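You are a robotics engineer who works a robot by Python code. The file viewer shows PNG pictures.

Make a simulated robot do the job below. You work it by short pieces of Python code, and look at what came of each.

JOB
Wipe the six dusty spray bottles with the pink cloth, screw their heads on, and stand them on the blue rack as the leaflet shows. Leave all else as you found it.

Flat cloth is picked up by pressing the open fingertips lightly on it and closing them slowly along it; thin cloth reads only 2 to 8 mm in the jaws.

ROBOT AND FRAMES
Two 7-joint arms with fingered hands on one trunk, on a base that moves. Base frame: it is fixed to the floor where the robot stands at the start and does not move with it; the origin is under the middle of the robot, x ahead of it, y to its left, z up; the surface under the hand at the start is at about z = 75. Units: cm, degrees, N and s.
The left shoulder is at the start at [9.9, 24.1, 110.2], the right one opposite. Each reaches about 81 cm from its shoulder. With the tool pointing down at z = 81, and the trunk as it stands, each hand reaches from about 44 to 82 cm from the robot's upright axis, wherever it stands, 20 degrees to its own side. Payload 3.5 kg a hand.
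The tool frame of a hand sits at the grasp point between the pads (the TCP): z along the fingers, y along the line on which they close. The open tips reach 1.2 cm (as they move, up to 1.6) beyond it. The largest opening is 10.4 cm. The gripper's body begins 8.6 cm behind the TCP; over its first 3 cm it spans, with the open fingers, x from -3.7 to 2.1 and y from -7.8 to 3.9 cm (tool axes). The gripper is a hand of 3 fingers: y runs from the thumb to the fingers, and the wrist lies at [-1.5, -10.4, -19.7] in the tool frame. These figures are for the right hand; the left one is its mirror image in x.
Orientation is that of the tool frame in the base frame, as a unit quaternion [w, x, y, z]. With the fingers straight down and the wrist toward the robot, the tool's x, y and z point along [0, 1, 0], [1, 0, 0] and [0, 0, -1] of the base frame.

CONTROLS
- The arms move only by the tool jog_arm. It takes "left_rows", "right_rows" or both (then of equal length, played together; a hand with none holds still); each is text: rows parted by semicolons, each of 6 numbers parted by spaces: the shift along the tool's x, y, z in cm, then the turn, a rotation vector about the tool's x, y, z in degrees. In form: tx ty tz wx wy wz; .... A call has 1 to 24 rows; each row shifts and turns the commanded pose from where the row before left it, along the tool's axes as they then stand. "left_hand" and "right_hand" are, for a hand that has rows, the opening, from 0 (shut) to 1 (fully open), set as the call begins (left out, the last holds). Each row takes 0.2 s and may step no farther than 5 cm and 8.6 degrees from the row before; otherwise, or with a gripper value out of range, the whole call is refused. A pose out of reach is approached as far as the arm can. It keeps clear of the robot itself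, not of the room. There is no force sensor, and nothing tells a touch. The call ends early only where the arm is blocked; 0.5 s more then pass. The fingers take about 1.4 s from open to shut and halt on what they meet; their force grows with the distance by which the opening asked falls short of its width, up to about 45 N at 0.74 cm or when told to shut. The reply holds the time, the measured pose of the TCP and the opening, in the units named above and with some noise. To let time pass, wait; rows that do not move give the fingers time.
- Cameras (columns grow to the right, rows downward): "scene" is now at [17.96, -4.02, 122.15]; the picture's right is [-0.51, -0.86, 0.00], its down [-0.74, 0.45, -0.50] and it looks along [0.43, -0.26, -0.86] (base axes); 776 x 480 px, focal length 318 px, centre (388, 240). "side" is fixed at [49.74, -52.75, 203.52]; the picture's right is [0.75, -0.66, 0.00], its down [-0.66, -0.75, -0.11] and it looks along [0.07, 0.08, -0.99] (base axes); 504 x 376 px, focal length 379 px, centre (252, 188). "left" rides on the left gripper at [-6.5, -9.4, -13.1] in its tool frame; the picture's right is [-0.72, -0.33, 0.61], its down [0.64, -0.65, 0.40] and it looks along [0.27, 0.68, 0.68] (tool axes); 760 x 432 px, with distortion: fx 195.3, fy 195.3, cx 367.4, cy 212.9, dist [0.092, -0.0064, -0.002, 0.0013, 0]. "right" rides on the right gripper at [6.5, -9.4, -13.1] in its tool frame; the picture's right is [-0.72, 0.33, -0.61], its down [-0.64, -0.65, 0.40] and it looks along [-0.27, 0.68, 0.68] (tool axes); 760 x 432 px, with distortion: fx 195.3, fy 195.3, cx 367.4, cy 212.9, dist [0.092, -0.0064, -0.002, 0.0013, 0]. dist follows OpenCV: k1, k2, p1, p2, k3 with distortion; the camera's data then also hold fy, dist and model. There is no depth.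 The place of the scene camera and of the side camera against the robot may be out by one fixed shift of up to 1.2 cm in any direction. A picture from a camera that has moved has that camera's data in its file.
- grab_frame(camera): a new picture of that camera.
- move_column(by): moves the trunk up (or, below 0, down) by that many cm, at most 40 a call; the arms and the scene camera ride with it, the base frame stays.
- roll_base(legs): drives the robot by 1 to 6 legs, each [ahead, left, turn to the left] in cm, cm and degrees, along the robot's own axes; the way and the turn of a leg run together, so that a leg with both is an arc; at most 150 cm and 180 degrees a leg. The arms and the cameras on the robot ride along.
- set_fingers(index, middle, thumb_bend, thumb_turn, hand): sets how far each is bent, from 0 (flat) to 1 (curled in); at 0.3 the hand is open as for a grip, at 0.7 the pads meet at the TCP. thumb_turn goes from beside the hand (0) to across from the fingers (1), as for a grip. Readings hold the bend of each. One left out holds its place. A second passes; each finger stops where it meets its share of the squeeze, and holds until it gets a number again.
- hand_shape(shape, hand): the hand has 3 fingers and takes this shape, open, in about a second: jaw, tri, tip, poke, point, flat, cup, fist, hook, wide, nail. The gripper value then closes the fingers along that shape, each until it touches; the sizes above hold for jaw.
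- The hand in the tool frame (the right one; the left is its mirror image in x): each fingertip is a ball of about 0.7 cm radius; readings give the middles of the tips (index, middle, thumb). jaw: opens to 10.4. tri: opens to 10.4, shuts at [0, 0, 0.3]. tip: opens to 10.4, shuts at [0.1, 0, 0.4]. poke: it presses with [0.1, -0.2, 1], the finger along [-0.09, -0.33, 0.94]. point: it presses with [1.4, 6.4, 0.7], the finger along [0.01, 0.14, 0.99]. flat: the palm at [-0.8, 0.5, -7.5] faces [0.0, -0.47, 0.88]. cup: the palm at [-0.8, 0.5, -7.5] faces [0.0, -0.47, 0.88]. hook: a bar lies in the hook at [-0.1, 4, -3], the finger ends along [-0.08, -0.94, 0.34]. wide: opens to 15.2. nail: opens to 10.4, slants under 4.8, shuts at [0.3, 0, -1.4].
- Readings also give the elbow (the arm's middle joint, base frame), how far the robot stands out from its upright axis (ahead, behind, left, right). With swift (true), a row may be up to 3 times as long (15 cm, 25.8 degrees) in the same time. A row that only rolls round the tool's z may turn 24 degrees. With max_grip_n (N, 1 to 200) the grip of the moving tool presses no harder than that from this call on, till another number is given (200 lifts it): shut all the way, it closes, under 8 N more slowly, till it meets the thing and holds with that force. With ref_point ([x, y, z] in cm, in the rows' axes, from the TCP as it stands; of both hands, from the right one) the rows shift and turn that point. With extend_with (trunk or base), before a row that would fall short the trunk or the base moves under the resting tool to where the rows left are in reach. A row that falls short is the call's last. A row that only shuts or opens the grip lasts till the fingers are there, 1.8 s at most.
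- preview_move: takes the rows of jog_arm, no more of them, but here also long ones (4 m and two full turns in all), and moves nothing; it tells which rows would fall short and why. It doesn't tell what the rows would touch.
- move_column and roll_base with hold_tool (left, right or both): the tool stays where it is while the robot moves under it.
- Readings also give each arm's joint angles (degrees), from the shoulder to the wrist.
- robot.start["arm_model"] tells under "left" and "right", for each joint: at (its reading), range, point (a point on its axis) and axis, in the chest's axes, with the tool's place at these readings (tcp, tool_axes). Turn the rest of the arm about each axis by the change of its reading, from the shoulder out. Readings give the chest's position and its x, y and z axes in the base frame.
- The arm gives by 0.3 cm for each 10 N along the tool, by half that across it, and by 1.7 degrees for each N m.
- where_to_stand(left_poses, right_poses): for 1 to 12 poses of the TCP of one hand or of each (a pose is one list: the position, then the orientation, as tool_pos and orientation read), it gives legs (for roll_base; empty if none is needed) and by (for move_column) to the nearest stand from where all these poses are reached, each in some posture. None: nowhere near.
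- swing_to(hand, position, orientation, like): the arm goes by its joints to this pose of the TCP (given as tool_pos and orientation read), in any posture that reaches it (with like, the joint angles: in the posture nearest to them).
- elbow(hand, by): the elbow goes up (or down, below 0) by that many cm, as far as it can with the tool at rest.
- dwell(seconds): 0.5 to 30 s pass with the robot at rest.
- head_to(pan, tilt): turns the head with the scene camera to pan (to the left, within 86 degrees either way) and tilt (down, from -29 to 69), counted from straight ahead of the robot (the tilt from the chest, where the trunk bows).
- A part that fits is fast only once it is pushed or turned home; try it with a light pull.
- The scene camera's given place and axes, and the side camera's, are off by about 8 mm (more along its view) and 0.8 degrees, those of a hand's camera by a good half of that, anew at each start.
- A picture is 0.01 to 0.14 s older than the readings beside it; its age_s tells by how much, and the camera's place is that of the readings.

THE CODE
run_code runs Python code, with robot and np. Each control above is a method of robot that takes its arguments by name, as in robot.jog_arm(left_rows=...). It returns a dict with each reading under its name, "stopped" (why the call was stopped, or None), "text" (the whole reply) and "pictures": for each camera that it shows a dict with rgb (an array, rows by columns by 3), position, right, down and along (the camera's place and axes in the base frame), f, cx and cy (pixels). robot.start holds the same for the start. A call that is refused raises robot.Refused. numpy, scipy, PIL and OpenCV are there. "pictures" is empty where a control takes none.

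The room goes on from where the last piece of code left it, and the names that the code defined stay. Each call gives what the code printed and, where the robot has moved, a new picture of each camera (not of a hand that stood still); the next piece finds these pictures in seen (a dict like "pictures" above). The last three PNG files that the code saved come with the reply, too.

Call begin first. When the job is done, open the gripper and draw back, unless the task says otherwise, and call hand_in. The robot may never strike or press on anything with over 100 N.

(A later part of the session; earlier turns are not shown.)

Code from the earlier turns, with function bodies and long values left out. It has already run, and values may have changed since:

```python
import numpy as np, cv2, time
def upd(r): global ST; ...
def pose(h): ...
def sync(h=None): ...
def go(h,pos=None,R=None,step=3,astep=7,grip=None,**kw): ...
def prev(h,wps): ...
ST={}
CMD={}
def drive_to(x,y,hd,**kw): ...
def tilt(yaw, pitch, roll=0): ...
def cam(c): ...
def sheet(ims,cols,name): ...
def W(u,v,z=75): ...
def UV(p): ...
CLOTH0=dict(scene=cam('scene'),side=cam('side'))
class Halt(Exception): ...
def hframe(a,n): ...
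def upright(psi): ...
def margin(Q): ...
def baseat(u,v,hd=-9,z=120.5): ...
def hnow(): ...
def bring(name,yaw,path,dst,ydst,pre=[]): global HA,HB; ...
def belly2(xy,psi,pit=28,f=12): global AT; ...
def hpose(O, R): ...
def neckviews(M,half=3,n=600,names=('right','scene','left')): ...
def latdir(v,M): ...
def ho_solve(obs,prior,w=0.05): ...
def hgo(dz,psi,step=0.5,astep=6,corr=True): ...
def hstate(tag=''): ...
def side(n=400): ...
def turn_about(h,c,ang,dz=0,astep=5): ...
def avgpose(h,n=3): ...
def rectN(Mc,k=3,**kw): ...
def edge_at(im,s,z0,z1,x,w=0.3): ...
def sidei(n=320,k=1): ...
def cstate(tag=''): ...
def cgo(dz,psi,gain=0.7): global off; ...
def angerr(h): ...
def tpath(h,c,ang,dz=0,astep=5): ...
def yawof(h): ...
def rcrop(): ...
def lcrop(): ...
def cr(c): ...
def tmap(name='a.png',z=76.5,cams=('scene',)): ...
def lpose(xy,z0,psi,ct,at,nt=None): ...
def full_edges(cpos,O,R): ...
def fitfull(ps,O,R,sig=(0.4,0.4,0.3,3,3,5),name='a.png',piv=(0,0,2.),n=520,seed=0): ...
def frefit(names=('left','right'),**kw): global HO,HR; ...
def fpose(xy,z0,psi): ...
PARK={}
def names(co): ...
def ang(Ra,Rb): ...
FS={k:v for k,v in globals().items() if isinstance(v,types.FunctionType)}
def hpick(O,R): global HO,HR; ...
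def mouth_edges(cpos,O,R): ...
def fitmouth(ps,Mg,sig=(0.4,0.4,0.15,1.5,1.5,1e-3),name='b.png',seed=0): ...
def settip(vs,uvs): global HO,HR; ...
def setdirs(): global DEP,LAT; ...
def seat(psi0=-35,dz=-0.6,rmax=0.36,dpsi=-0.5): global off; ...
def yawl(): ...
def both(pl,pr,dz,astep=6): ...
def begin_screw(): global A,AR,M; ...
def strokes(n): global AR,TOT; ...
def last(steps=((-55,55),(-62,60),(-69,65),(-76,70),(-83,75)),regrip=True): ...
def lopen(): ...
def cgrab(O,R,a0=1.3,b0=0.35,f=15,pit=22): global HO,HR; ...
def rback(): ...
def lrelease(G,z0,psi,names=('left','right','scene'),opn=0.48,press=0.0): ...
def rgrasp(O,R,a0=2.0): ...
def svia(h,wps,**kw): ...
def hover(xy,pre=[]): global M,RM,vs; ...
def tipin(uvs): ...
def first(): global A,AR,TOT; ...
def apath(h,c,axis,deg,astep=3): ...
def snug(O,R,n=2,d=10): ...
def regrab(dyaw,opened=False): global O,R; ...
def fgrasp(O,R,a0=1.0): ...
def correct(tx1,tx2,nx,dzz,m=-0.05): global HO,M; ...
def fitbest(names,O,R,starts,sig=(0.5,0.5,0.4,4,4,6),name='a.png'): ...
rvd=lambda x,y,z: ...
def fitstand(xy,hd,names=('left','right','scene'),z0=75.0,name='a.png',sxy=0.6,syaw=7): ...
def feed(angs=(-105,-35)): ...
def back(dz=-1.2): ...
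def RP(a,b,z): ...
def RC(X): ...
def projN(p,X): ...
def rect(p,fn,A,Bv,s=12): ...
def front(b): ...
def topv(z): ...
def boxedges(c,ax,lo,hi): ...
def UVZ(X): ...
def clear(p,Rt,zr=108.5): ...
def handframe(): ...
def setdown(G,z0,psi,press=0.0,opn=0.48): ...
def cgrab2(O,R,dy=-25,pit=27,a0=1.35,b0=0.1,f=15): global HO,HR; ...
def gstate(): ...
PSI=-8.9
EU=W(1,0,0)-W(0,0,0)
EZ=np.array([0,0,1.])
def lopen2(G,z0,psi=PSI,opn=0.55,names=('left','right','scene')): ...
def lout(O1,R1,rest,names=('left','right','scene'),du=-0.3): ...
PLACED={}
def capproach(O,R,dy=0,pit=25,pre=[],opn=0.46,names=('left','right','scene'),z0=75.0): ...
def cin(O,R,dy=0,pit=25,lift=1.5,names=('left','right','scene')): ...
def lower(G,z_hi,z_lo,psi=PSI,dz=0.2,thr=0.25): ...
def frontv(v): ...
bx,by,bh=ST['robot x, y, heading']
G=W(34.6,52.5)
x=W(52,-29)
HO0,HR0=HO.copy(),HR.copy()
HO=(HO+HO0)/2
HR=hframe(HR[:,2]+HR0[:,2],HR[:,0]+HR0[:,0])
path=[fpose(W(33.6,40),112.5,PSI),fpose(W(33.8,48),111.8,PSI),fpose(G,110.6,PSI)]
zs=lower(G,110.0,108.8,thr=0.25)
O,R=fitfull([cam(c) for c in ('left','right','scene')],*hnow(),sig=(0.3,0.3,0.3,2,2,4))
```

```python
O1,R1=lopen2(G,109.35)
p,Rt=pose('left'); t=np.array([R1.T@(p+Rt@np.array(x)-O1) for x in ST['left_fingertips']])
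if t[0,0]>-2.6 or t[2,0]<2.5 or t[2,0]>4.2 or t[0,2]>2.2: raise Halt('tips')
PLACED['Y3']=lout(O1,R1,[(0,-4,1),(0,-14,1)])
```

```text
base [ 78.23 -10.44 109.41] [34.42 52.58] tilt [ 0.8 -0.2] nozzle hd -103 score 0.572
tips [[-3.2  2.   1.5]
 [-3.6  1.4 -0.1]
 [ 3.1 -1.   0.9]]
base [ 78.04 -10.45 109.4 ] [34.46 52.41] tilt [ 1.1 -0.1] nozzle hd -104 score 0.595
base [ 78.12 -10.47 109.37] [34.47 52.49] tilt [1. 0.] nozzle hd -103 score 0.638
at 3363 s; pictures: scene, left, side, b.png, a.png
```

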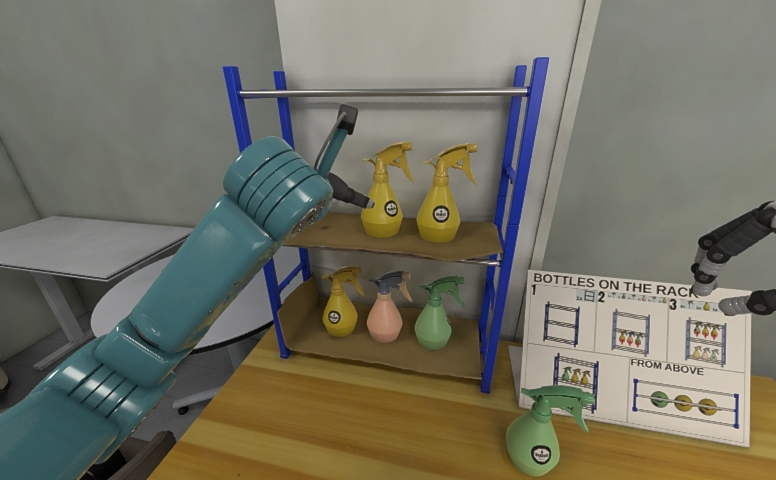

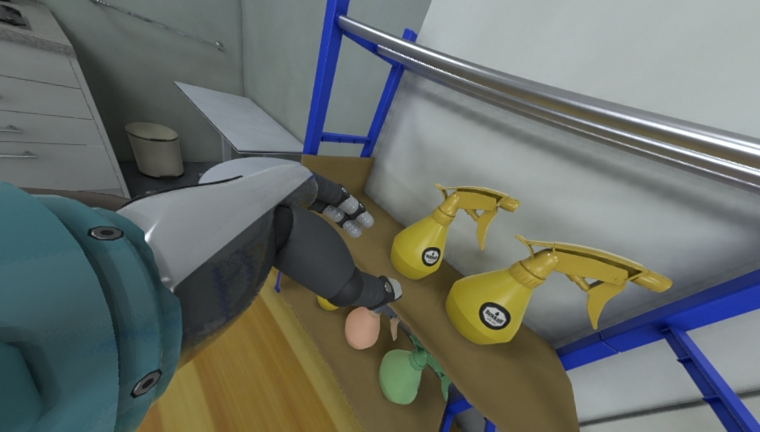

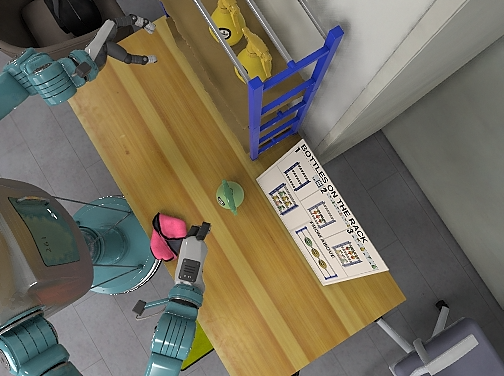

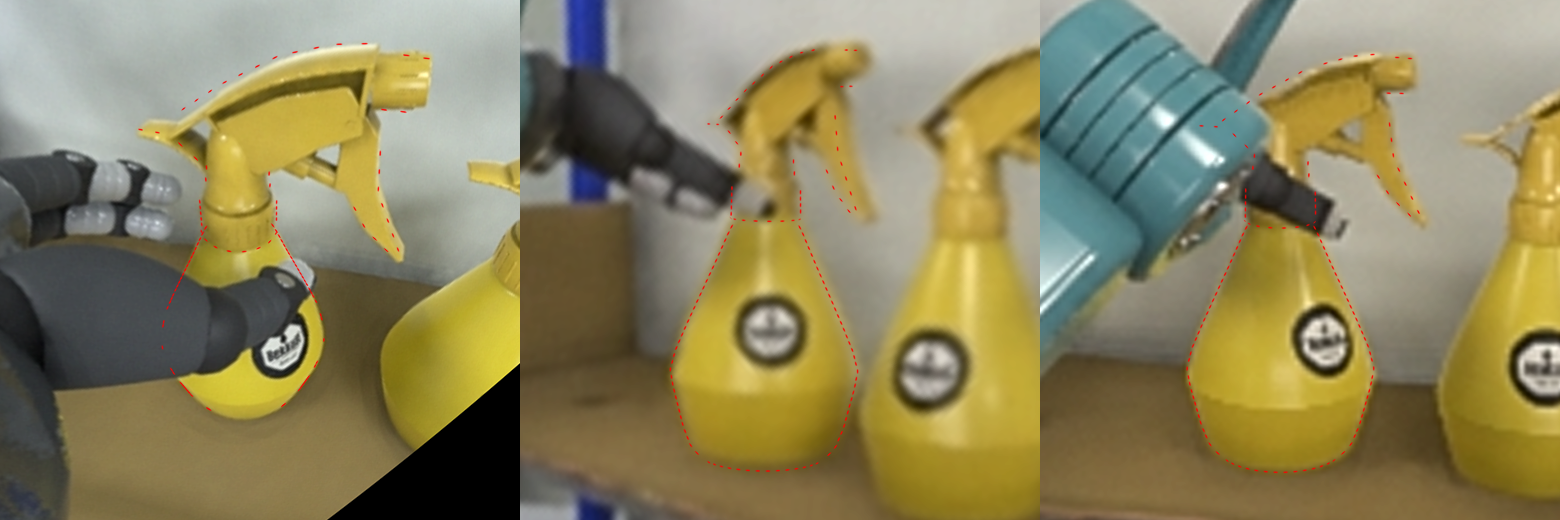

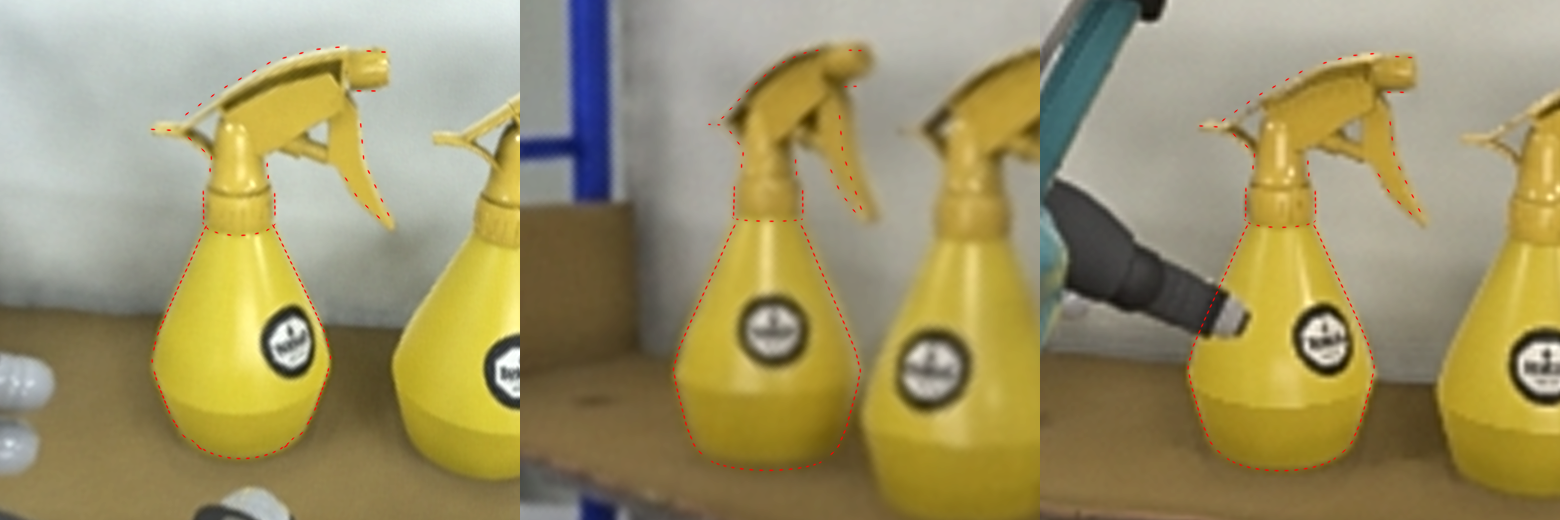

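```python
svia('left',[(W(36,28,112),CMD['left'][1]),(W(42,24,98),CMD['left'][1])],step=3)
svia('right',[(W(80,14,104),tilt(35,25))],step=3.5)
r=upd(robot.head_to(pan=4,tilt=42))
x=W(64,-33); drive_to(x[0],x[1],-8.9)
print(UV(pose('left')[0]),UV(pose('right')[0]),ST['left_joint angles'],ST['left_elbow'])
O,R=PARK['G2']
O,R=fitstand(O[:2],-108,names=('scene','left','right'),name=None)
O,R=capproach(O,R,-22)
```

```text
base [-10.7, -26.11, -8.7] None
[53.58 20.23] [91.46 10.51] [42.0, 24.6, -62.0, 123.2, -25.2, -98.0, 141.8] [18.21, 3.95, 96.97]
base [ 51.31 -39.91  74.99] [67.7  30.55] tilt [-0.1 -0.1] nozzle hd -111 score 0.614
base [ 51.31 -39.92  74.99] [67.71 30.56] tilt [-0.1 -0.1] nozzle hd -112 score 0.612
[43.1, 9.1, -70.0, 88.5, -32.1, -74.8, 155.0] elbow [38.13 -8.04] 95.78
base [ 51.37 -39.84  74.99] [67.62 30.6 ] tilt [-0.  0.] nozzle hd -111 score 0.594
base [ 51.38 -39.84  74.98] [67.61 30.61] tilt [-0.1  0.1] nozzle hd -111 score 0.595
at 3372 s; pictures: scene, right, left, side, b.png
```

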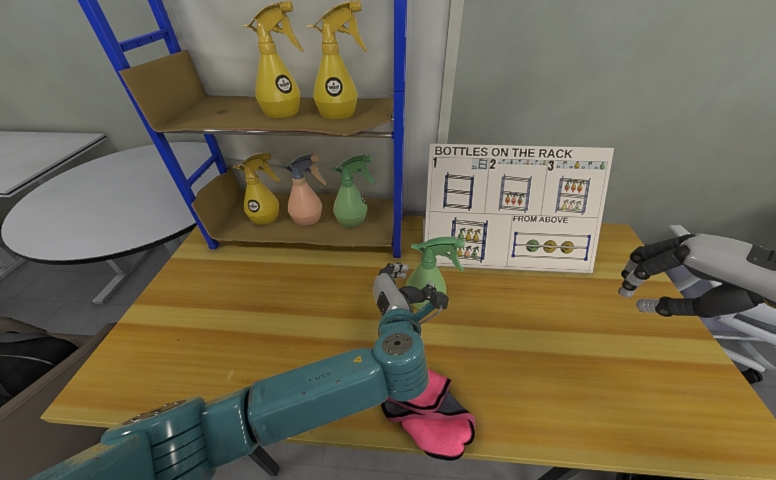

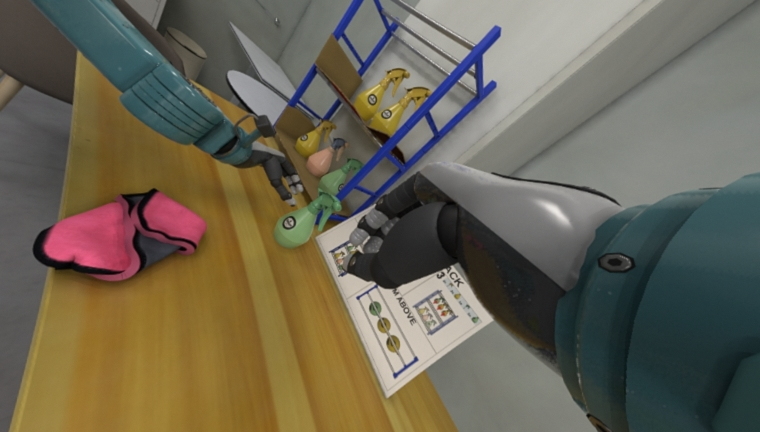

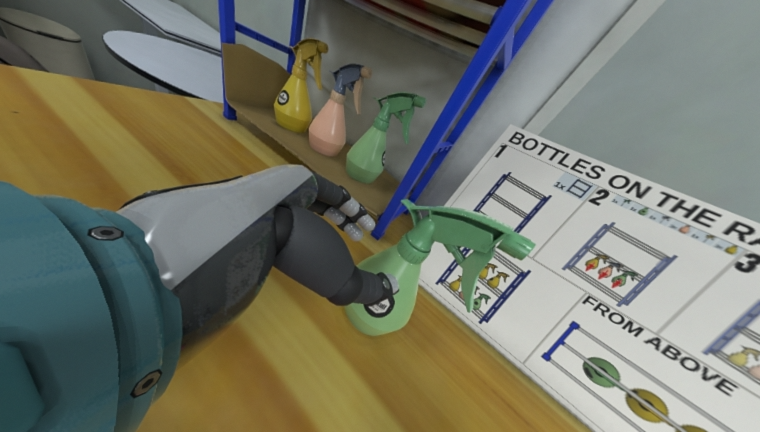

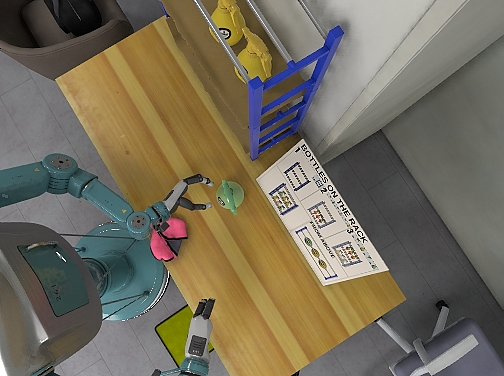

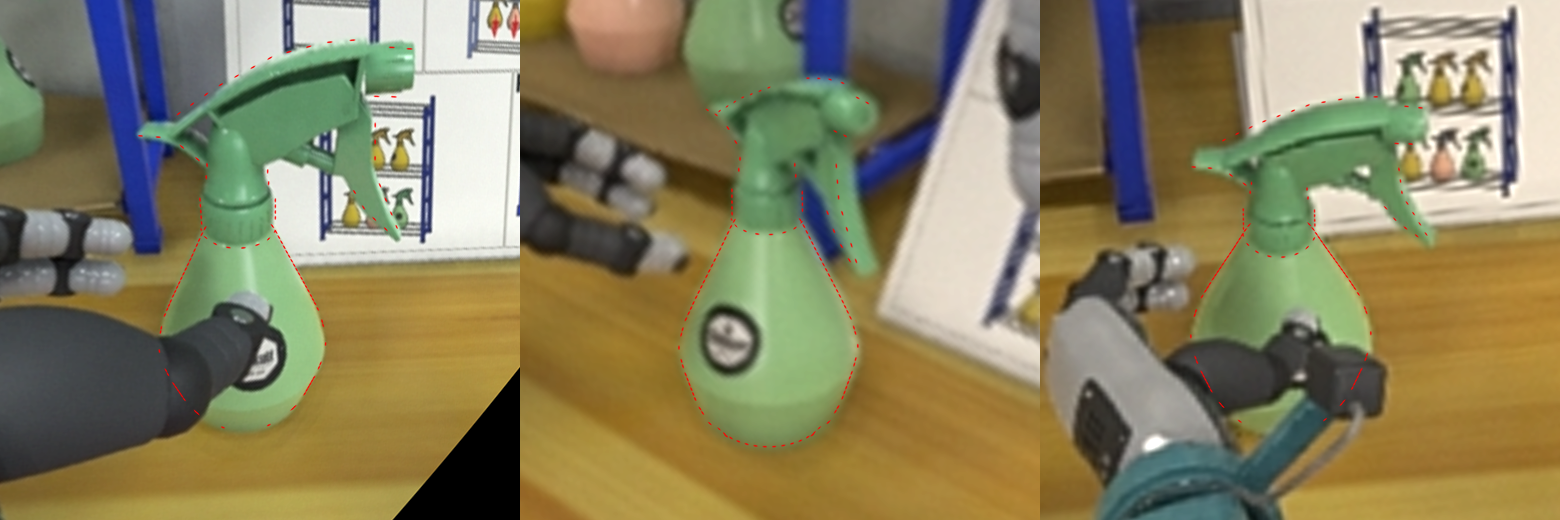

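```python
O,R=cin(O,R,-22)
sync('left')
svia('left',[fpose(W(64,28),82,-20),fpose(W(48,28),86,-14)],step=2.5,astep=5)
x=W(46,-33); drive_to(x[0],x[1],-8.9)
svia('left',[fpose(W(24,28),98,PSI),fpose(W(21.5,29),113,PSI)],step=2.8,astep=5)
svia('right',[(W(70,17,120),tilt(35,25))],step=3.5)
x=W(45,-29); drive_to(x[0],x[1],-8.9)
r=upd(robot.head_to(pan=12,tilt=25))
HO0,HR0=HO.copy(),HR.copy()
O,R=frefit(('left','right','scene'),sig=(0.3,0.3,0.3,2,2,4),name='b.png'); gstate()
HO=(HO+HO0)/2; HR=hframe(HR[:,2]+HR0[:,2],HR[:,0]+HR0[:,0]); gstate()
G=W(22.4,52.5)
path=[fpose(W(21.6,40),112.5,PSI),fpose(W(21.7,48),111.8,PSI),fpose(G,110.6,PSI)]
for w in path: print(clear(*w,zr=138.2))
print(prev('left',path+[fpose(W(22.4,54),109.2,PSI)]),ST['left_joint angles'],ST['left_finger_gap'])
```

```text
collar grip 2.83 [[-0.62, 1.8, 0.41], [1.17, 2.02, 0.4], [-0.01, -2.22, 0.33]]
base [ 50.81 -39.75  76.29] [67.62 30.04] tilt [1.9 0.2] nozzle hd -112 score 0.538
HO [ 1.53 -0.24  0.41] a [-0.92  0.03 -0.4 ] n [-0.17 -0.93  0.32]
hand pitch 24 yaw -20
2.54 elbow [19.82, -8.59, 98.09]
base [-8.78, -9.45, -8.4] None
base [-3.71, -8.0, -8.9] None
base [ 61.26   6.37 113.  ] [20.44 33.22] tilt [3.4 0. ] nozzle hd -97 score 0.604
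HO [ 1.46 -0.4   0.42] a [-0.93  0.06 -0.36] n [-0.2  -0.91  0.35]
hand pitch 21 yaw -22
hand pitch 22 yaw -21
cam rod 15.4 card 99.0 post 34.5 top 139.1 lens [ 26.9  27.6 136.3] wrist [ 24.2  18.8 131.4]
cam rod 7.4 card 99.0 post 31.1 top 138.4 lens [ 27.   35.6 135.6] wrist [ 24.3  26.8 130.7]
cam rod 3.6 card 99.0 post 29.4 top 137.2 lens [ 27.7  40.1 134.4] wrist [ 25.   31.3 129.5]
every row is in reach
left fingertips at the last pose, as now bent (base frame): [[83.1, 2.4, 123.1], [82.9, 3.0, 121.5], [81.0, -0.7, 122.3]] [77.0, 33.5, -36.1, 112.2, 11.8, -101.1, 119.7] 2.56
at 3395 s; pictures: scene, right, left, side, a.png, b.png
```

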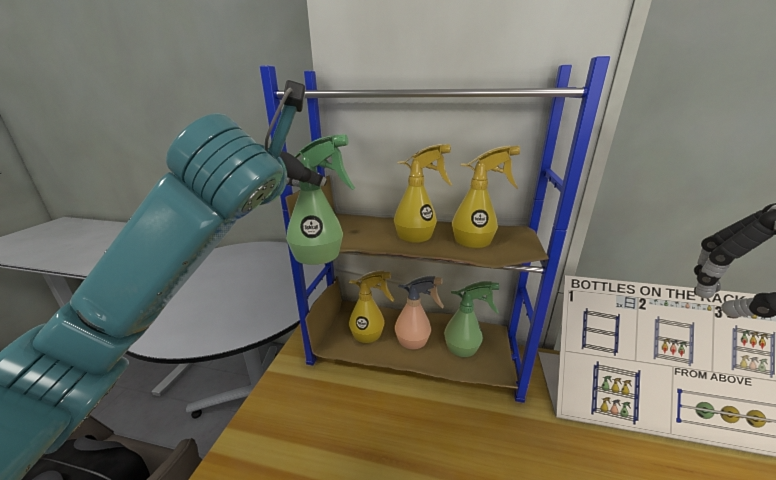

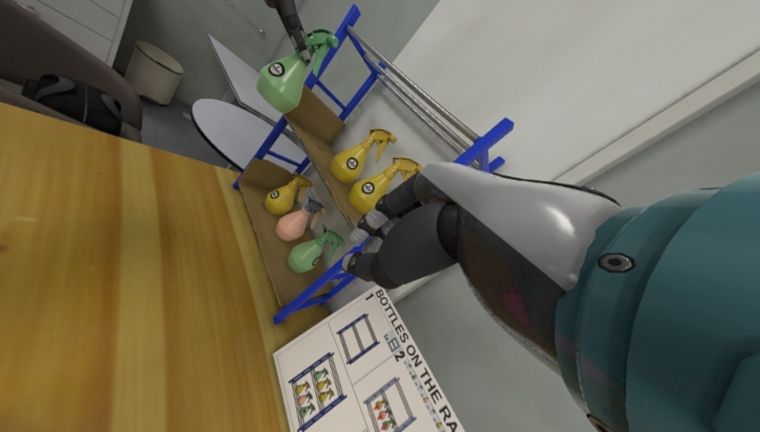

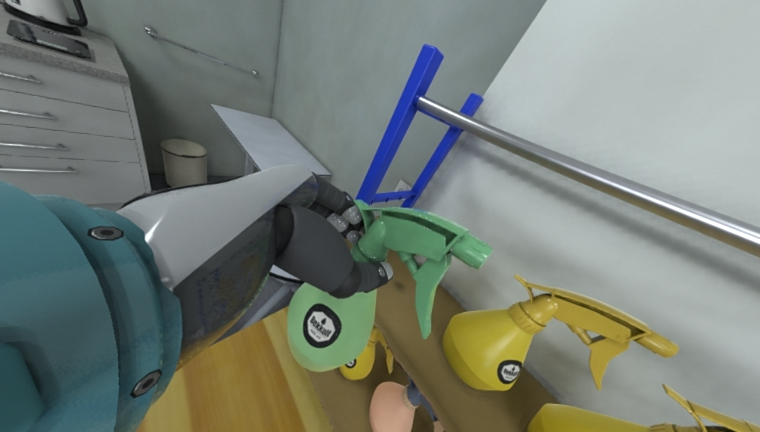

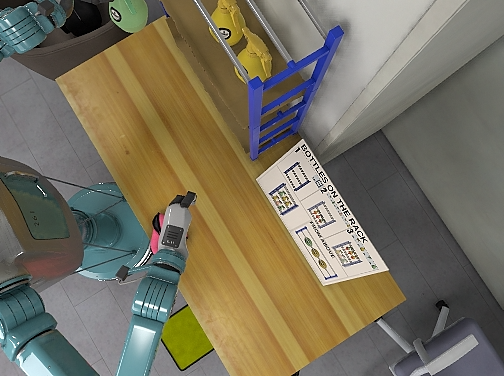

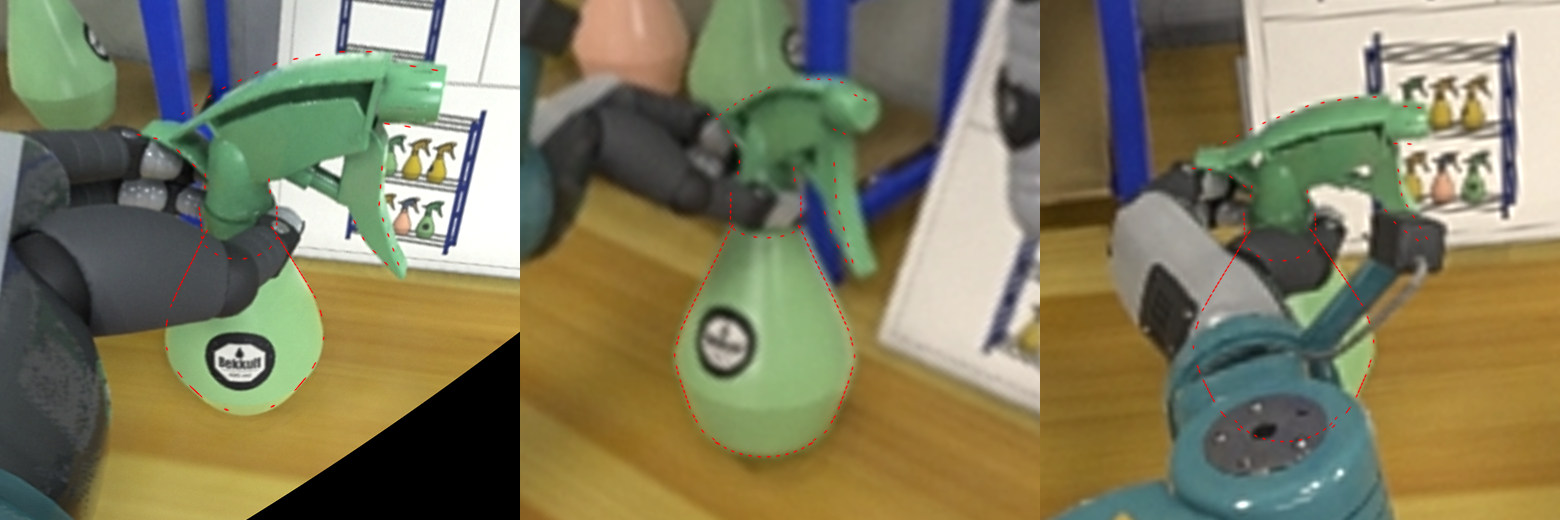

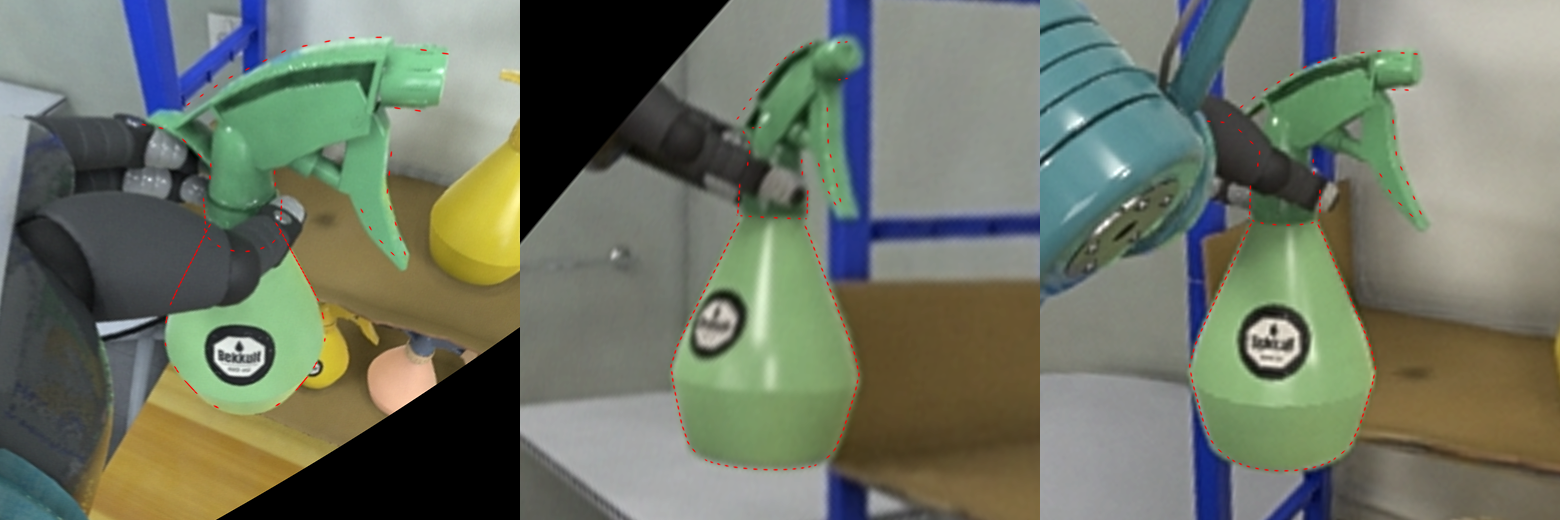

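```python
sync('left'); svia('left',[fpose(W(21.6,38),112.5,PSI)],step=1.5,astep=4)
O,R=frefit(('left','right','scene'),sig=(0.3,0.3,0.3,2,2,4),name=None); gstate()
path=[fpose(W(21.7,48),111.8,PSI),fpose(G,110.6,PSI)]
svia('left',path,step=1.5,astep=4)
print(ST['left_joint angles'],ST['left_elbow'],ST['left_finger_gap'],pose('left')[0]-CMD['left'][0],clear(*pose('left'),zr=138.2))
zs=lower(G,110.0,108.8,thr=0.25); print(zs)
O,R=fitfull([cam(c) for c in ('left','right','scene')],*hnow(),sig=(0.3,0.3,0.3,2,2,4))
```

```text
base [ 65.18   4.39 112.47] [21.78 37.4 ] tilt [2.3 0.1] nozzle hd -98 score 0.598
HO [ 1.58 -0.28  0.42] a [-0.93  0.07 -0.35] n [-0.2  -0.92  0.34]
hand pitch 21 yaw -21
[87.7, 14.7, -43.1, 56.2, 2.3, -60.8, 119.3] [36.78, 15.26, 116.92] 2.65 [ 0.19 -0.15 -0.05] cam rod 4.0 card 99.0 post 29.3 top 136.7 lens [ 27.8  39.8 134. ] wrist [ 24.9  31.3 128.8]
z 110.00 [-0.14 -0.01  0.13] 2.65 img diff 0.0
z 109.80 [-0.02  0.07  0.11] 2.65 img diff 4.9
z 109.60 [-0.12  0.07  0.01] 2.65 img diff 4.6
z 109.40 [-0.21  0.06  0.14] 2.65 img diff 5.2
z 109.20 [-0.32 -0.02  0.07] 2.65 img diff 4.3
z 109.00 [-0.3  -0.02  0.26] 2.59 img diff 4.8
109.26363638401374
base [ 79.71   1.54 109.34] [22.35 52.2 ] tilt [ 0.  -0.2] nozzle hd -100 score 0.545
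at 3402 s; pictures: scene, left, side, b.png, a.png
```

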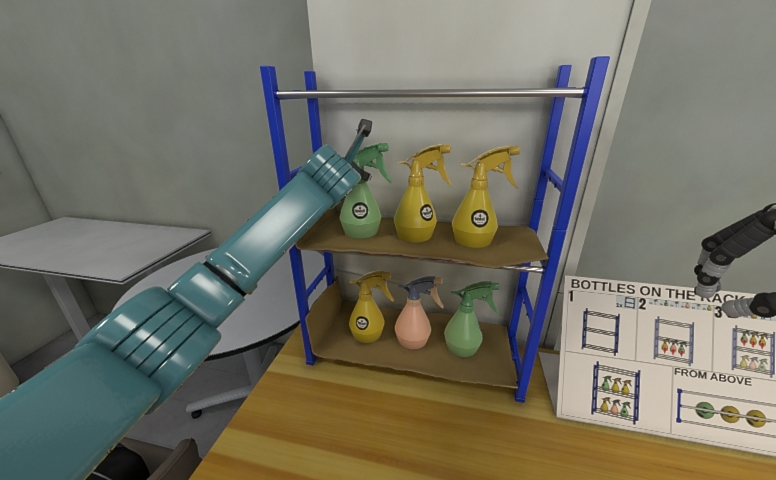

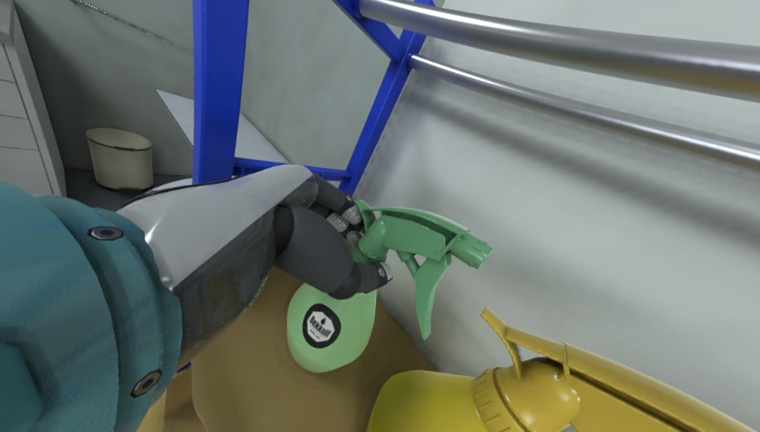

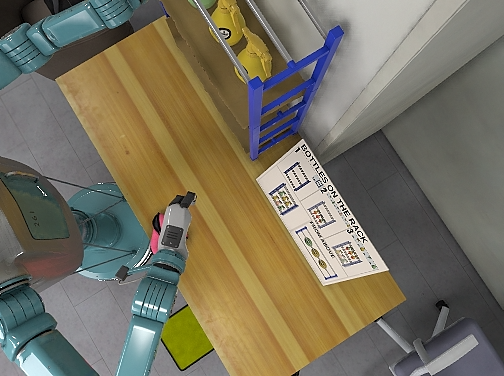

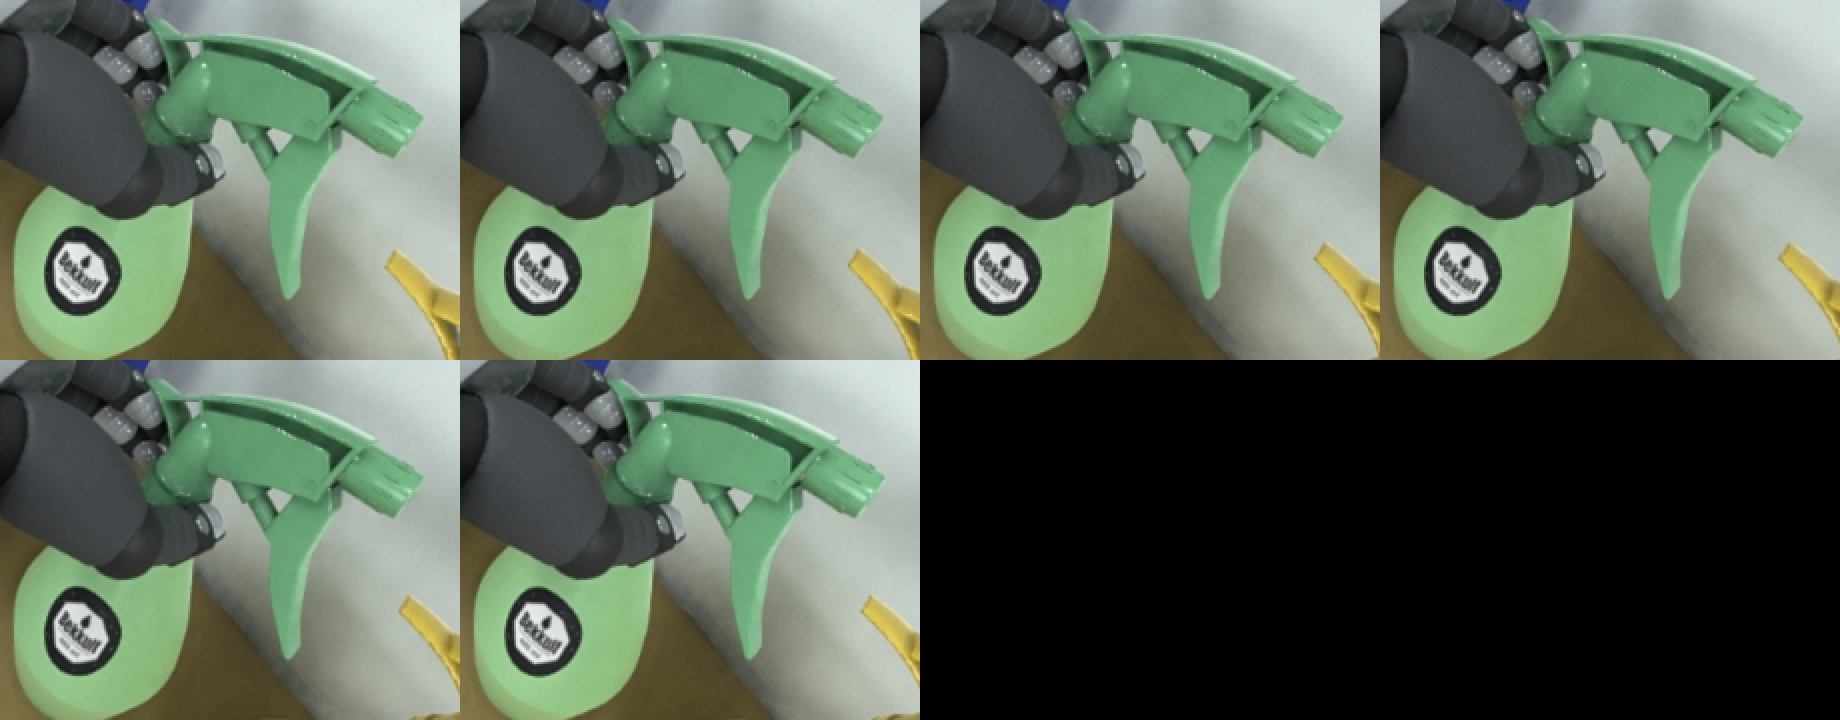

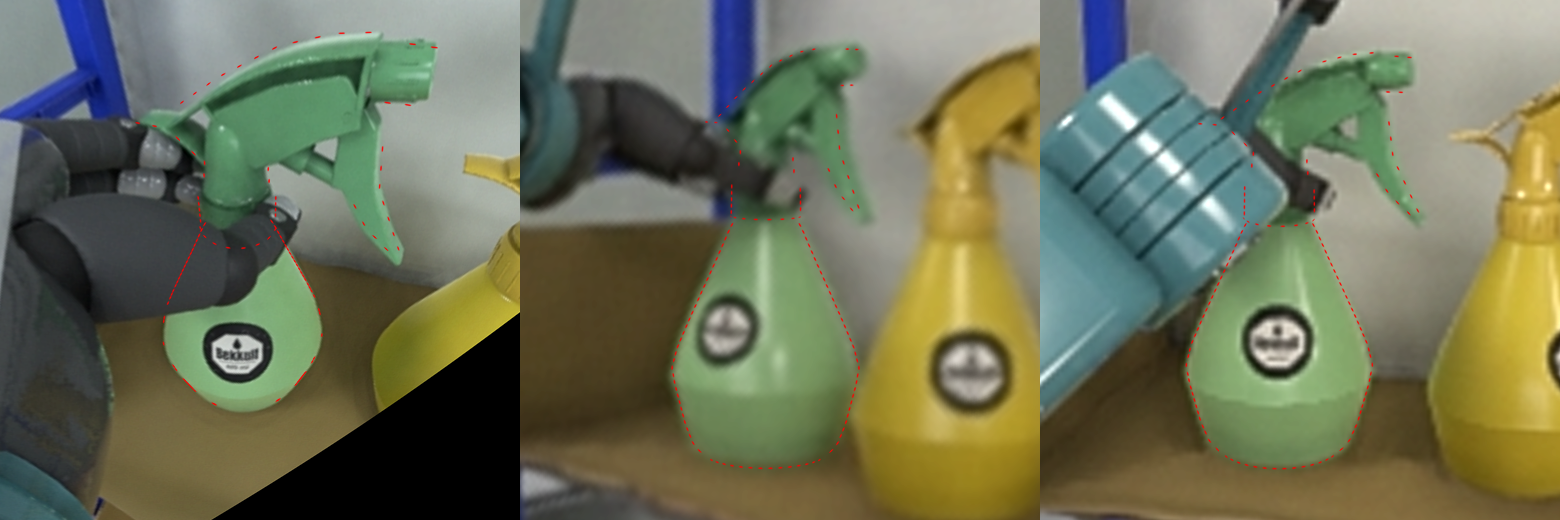

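```python
O1,R1=lopen2(G,109.25)
p,Rt=pose('left'); t=np.array([R1.T@(p+Rt@np.array(x)-O1) for x in ST['left_fingertips']])
if t[0,0]>-2.6 or t[2,0]<2.5 or t[2,0]>4.2 or t[0,2]>2.2: raise Halt('tips')
PLACED['G2']=lout(O1,R1,[(0.5,-4,1),(1,-14,1)])
```

```text
base [ 79.7    1.62 109.33] [22.28 52.17] tilt [ 0.2 -0.1] nozzle hd -101 score 0.535
tips [[-3.2  2.1  2.3]
 [-3.4  1.7  0.5]
 [ 3.6 -0.8  1.1]]
Traceback (most recent call last):
  File "code348", line 3, in <module>
    if t[0,0]>-2.6 or t[2,0]<2.5 or t[2,0]>4.2 or t[0,2]>2.2: raise Halt('tips')
                                                              ^^^^^^^^^^^^^^^^^^
Halt: tips
at 3404 s; pictures: scene, left, side, b.png
```

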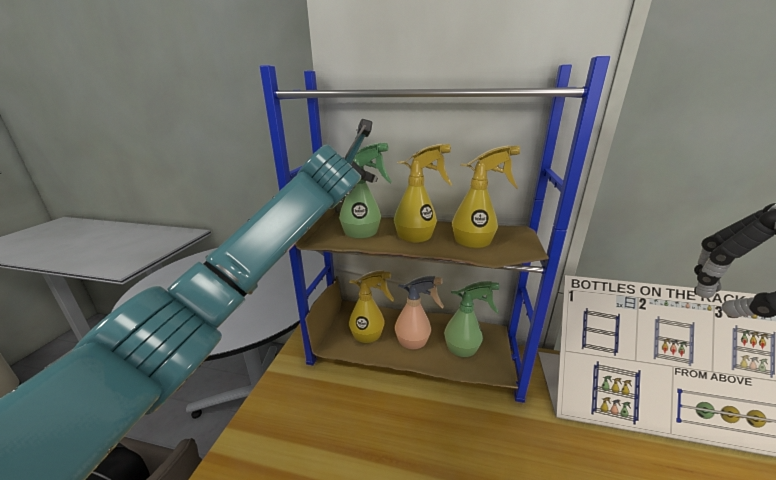

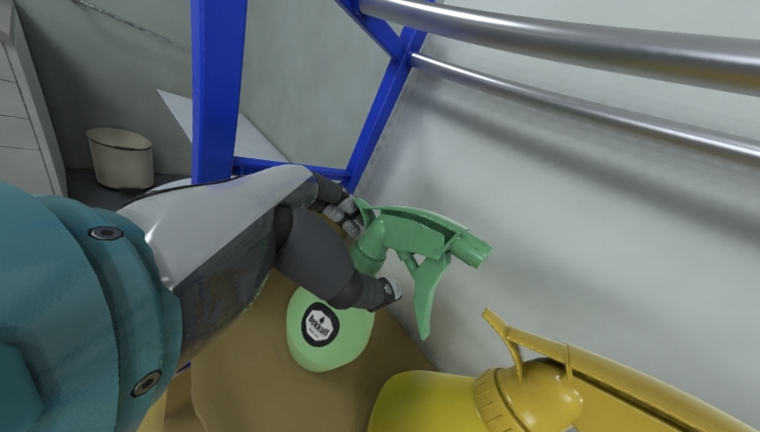

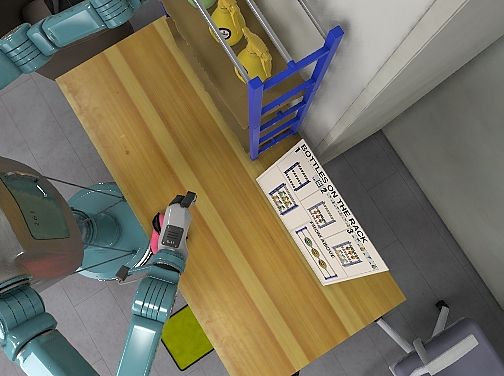

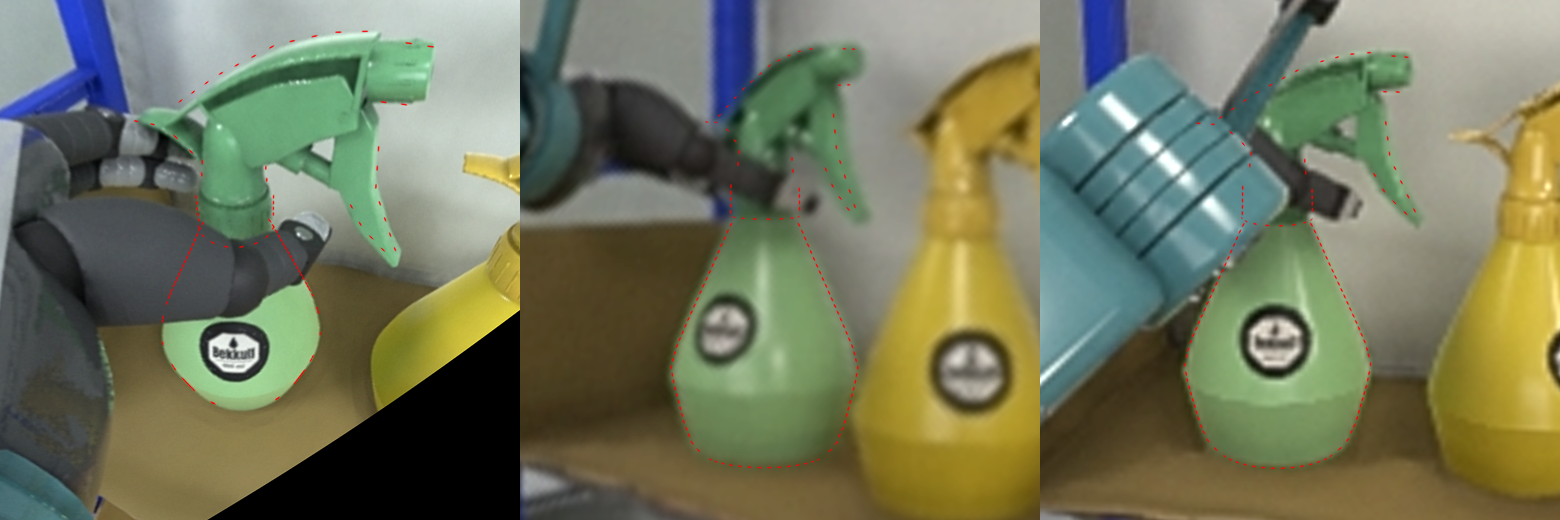

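```python
go('left',CMD['left'][0]-0.5*EZ-0.1*EU,step=0.25)
PLACED['G2']=lout(O1,R1,[(0.5,-4,1),(1,-14,1)])
```

```text
base [ 79.73   1.66 109.3 ] [22.23 52.2 ] tilt [0.6 0.1] nozzle hd -100 score 0.575
base [ 79.67   1.66 109.28] [22.24 52.14] tilt [ 0.8 -0. ] nozzle hd -101 score 0.616
at 3411 s; pictures: scene, left, side, b.png, a.png
```

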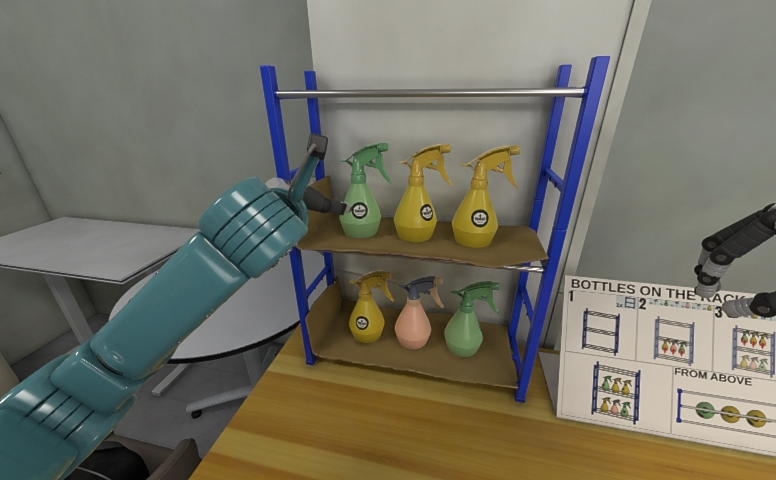

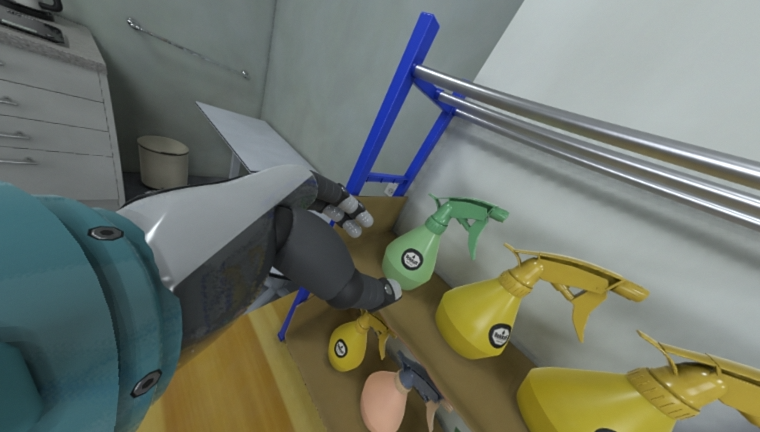

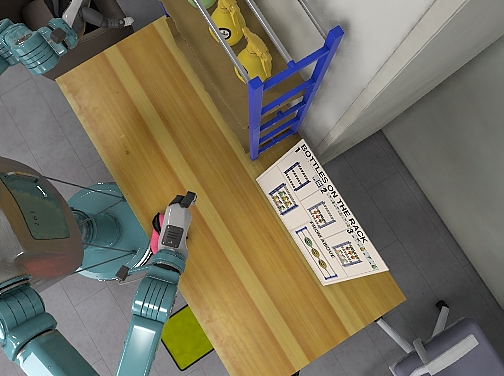

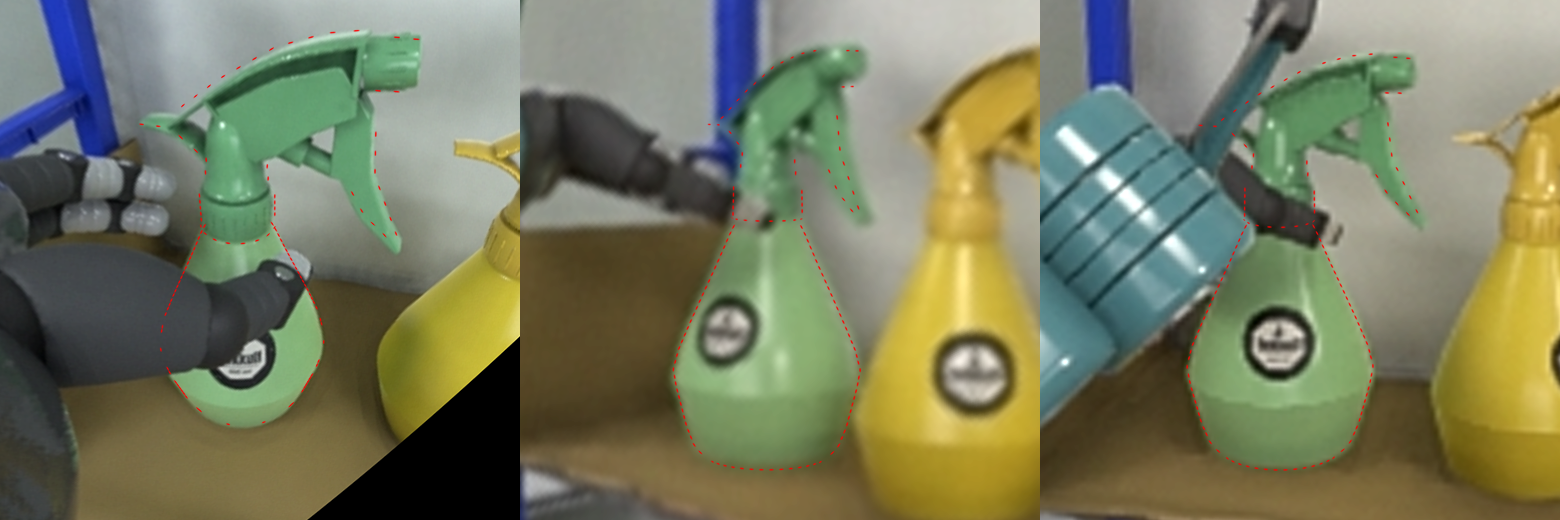

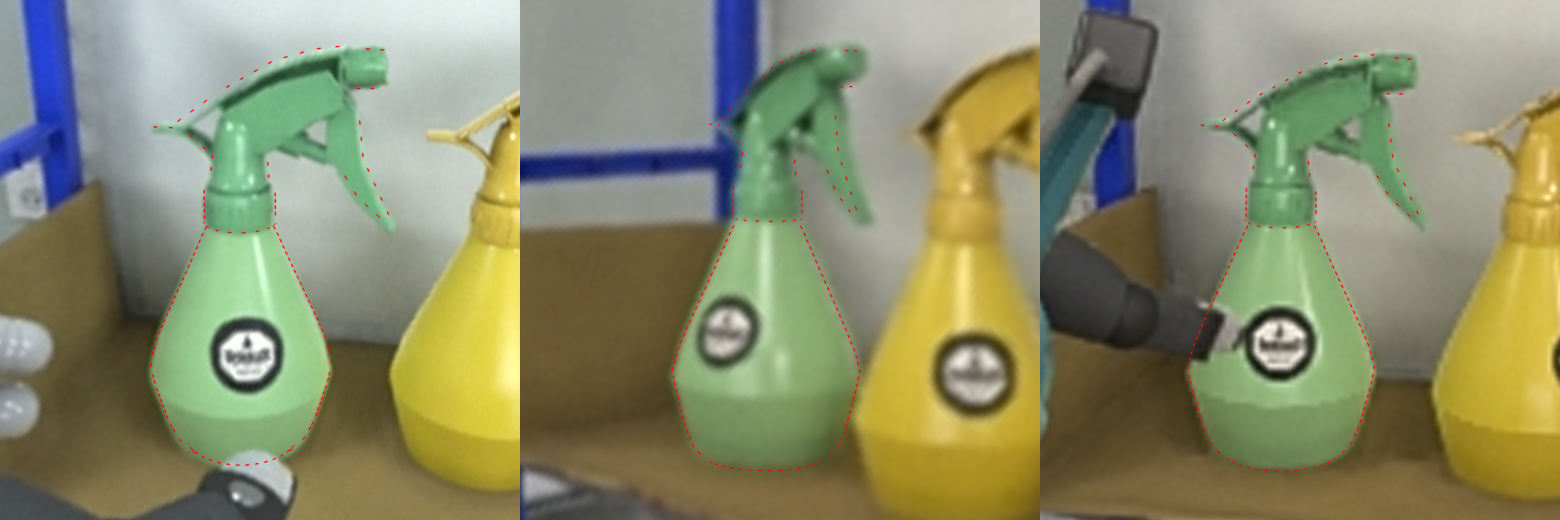

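```python
sync()
svia('left',[(W(22,26,112),CMD['left'][1]),(W(22,22,102),CMD['left'][1])],step=3)
svia('right',[(W(76,16,104),tilt(35,25))],step=3.5)
x=W(60,-36); drive_to(x[0],x[1],-8.9)
r=upd(robot.head_to(pan=-5,tilt=58))
print(type(CLOTH0), len(CLOTH0) if hasattr(CLOTH0,'__len__') else '', list(CLOTH0.keys()) if isinstance(CLOTH0,dict) else '')
c0=list(CLOTH0.values()) if isinstance(CLOTH0,dict) and 'rgb' not in CLOTH0 else (list(CLOTH0) if not isinstance(CLOTH0,dict) else [CLOTH0])
now=[cam('scene'),cam('side'),cam('right')]
sheet([rect(p,topv(75.5),(50,88),(-8,24),16) for p in c0[:3]],3,'a.png')
sheet([rect(p,topv(75.5),(50,88),(-8,24),16) for p in now],3,'b.png')
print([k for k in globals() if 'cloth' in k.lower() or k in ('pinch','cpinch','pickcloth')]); print(sorted(FS.keys()))
```

```text
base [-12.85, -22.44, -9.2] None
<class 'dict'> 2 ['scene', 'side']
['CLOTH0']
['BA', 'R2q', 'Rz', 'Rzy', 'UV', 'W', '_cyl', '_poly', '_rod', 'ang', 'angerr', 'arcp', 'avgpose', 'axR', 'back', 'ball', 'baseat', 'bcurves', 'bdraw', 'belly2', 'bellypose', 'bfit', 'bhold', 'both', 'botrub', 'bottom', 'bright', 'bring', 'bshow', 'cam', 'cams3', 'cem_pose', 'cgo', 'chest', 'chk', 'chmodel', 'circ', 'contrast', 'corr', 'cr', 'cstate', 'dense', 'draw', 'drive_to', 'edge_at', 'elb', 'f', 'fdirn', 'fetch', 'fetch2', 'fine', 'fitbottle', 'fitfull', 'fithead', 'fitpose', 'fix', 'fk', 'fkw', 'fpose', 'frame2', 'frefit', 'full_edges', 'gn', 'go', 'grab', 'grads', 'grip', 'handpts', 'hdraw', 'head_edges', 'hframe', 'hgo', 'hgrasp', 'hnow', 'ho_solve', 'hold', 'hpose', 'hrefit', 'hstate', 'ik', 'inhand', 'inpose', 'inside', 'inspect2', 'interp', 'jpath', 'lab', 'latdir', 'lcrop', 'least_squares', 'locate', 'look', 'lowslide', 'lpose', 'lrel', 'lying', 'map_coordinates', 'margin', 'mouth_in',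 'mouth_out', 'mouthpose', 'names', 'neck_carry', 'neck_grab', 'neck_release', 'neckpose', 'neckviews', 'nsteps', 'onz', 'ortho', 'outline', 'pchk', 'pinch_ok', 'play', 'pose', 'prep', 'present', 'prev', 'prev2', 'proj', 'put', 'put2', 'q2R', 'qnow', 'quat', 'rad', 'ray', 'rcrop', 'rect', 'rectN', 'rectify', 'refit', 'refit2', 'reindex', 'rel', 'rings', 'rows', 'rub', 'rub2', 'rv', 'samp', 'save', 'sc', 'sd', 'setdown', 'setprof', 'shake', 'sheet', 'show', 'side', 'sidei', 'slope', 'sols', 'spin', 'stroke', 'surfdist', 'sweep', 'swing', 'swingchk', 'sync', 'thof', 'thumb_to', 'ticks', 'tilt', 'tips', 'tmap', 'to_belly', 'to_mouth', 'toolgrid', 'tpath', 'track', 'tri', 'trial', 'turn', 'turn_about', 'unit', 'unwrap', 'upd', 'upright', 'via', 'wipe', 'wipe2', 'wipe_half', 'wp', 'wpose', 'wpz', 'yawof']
at 3418 s; pictures: scene, right, left, side, a.png, b.png
```

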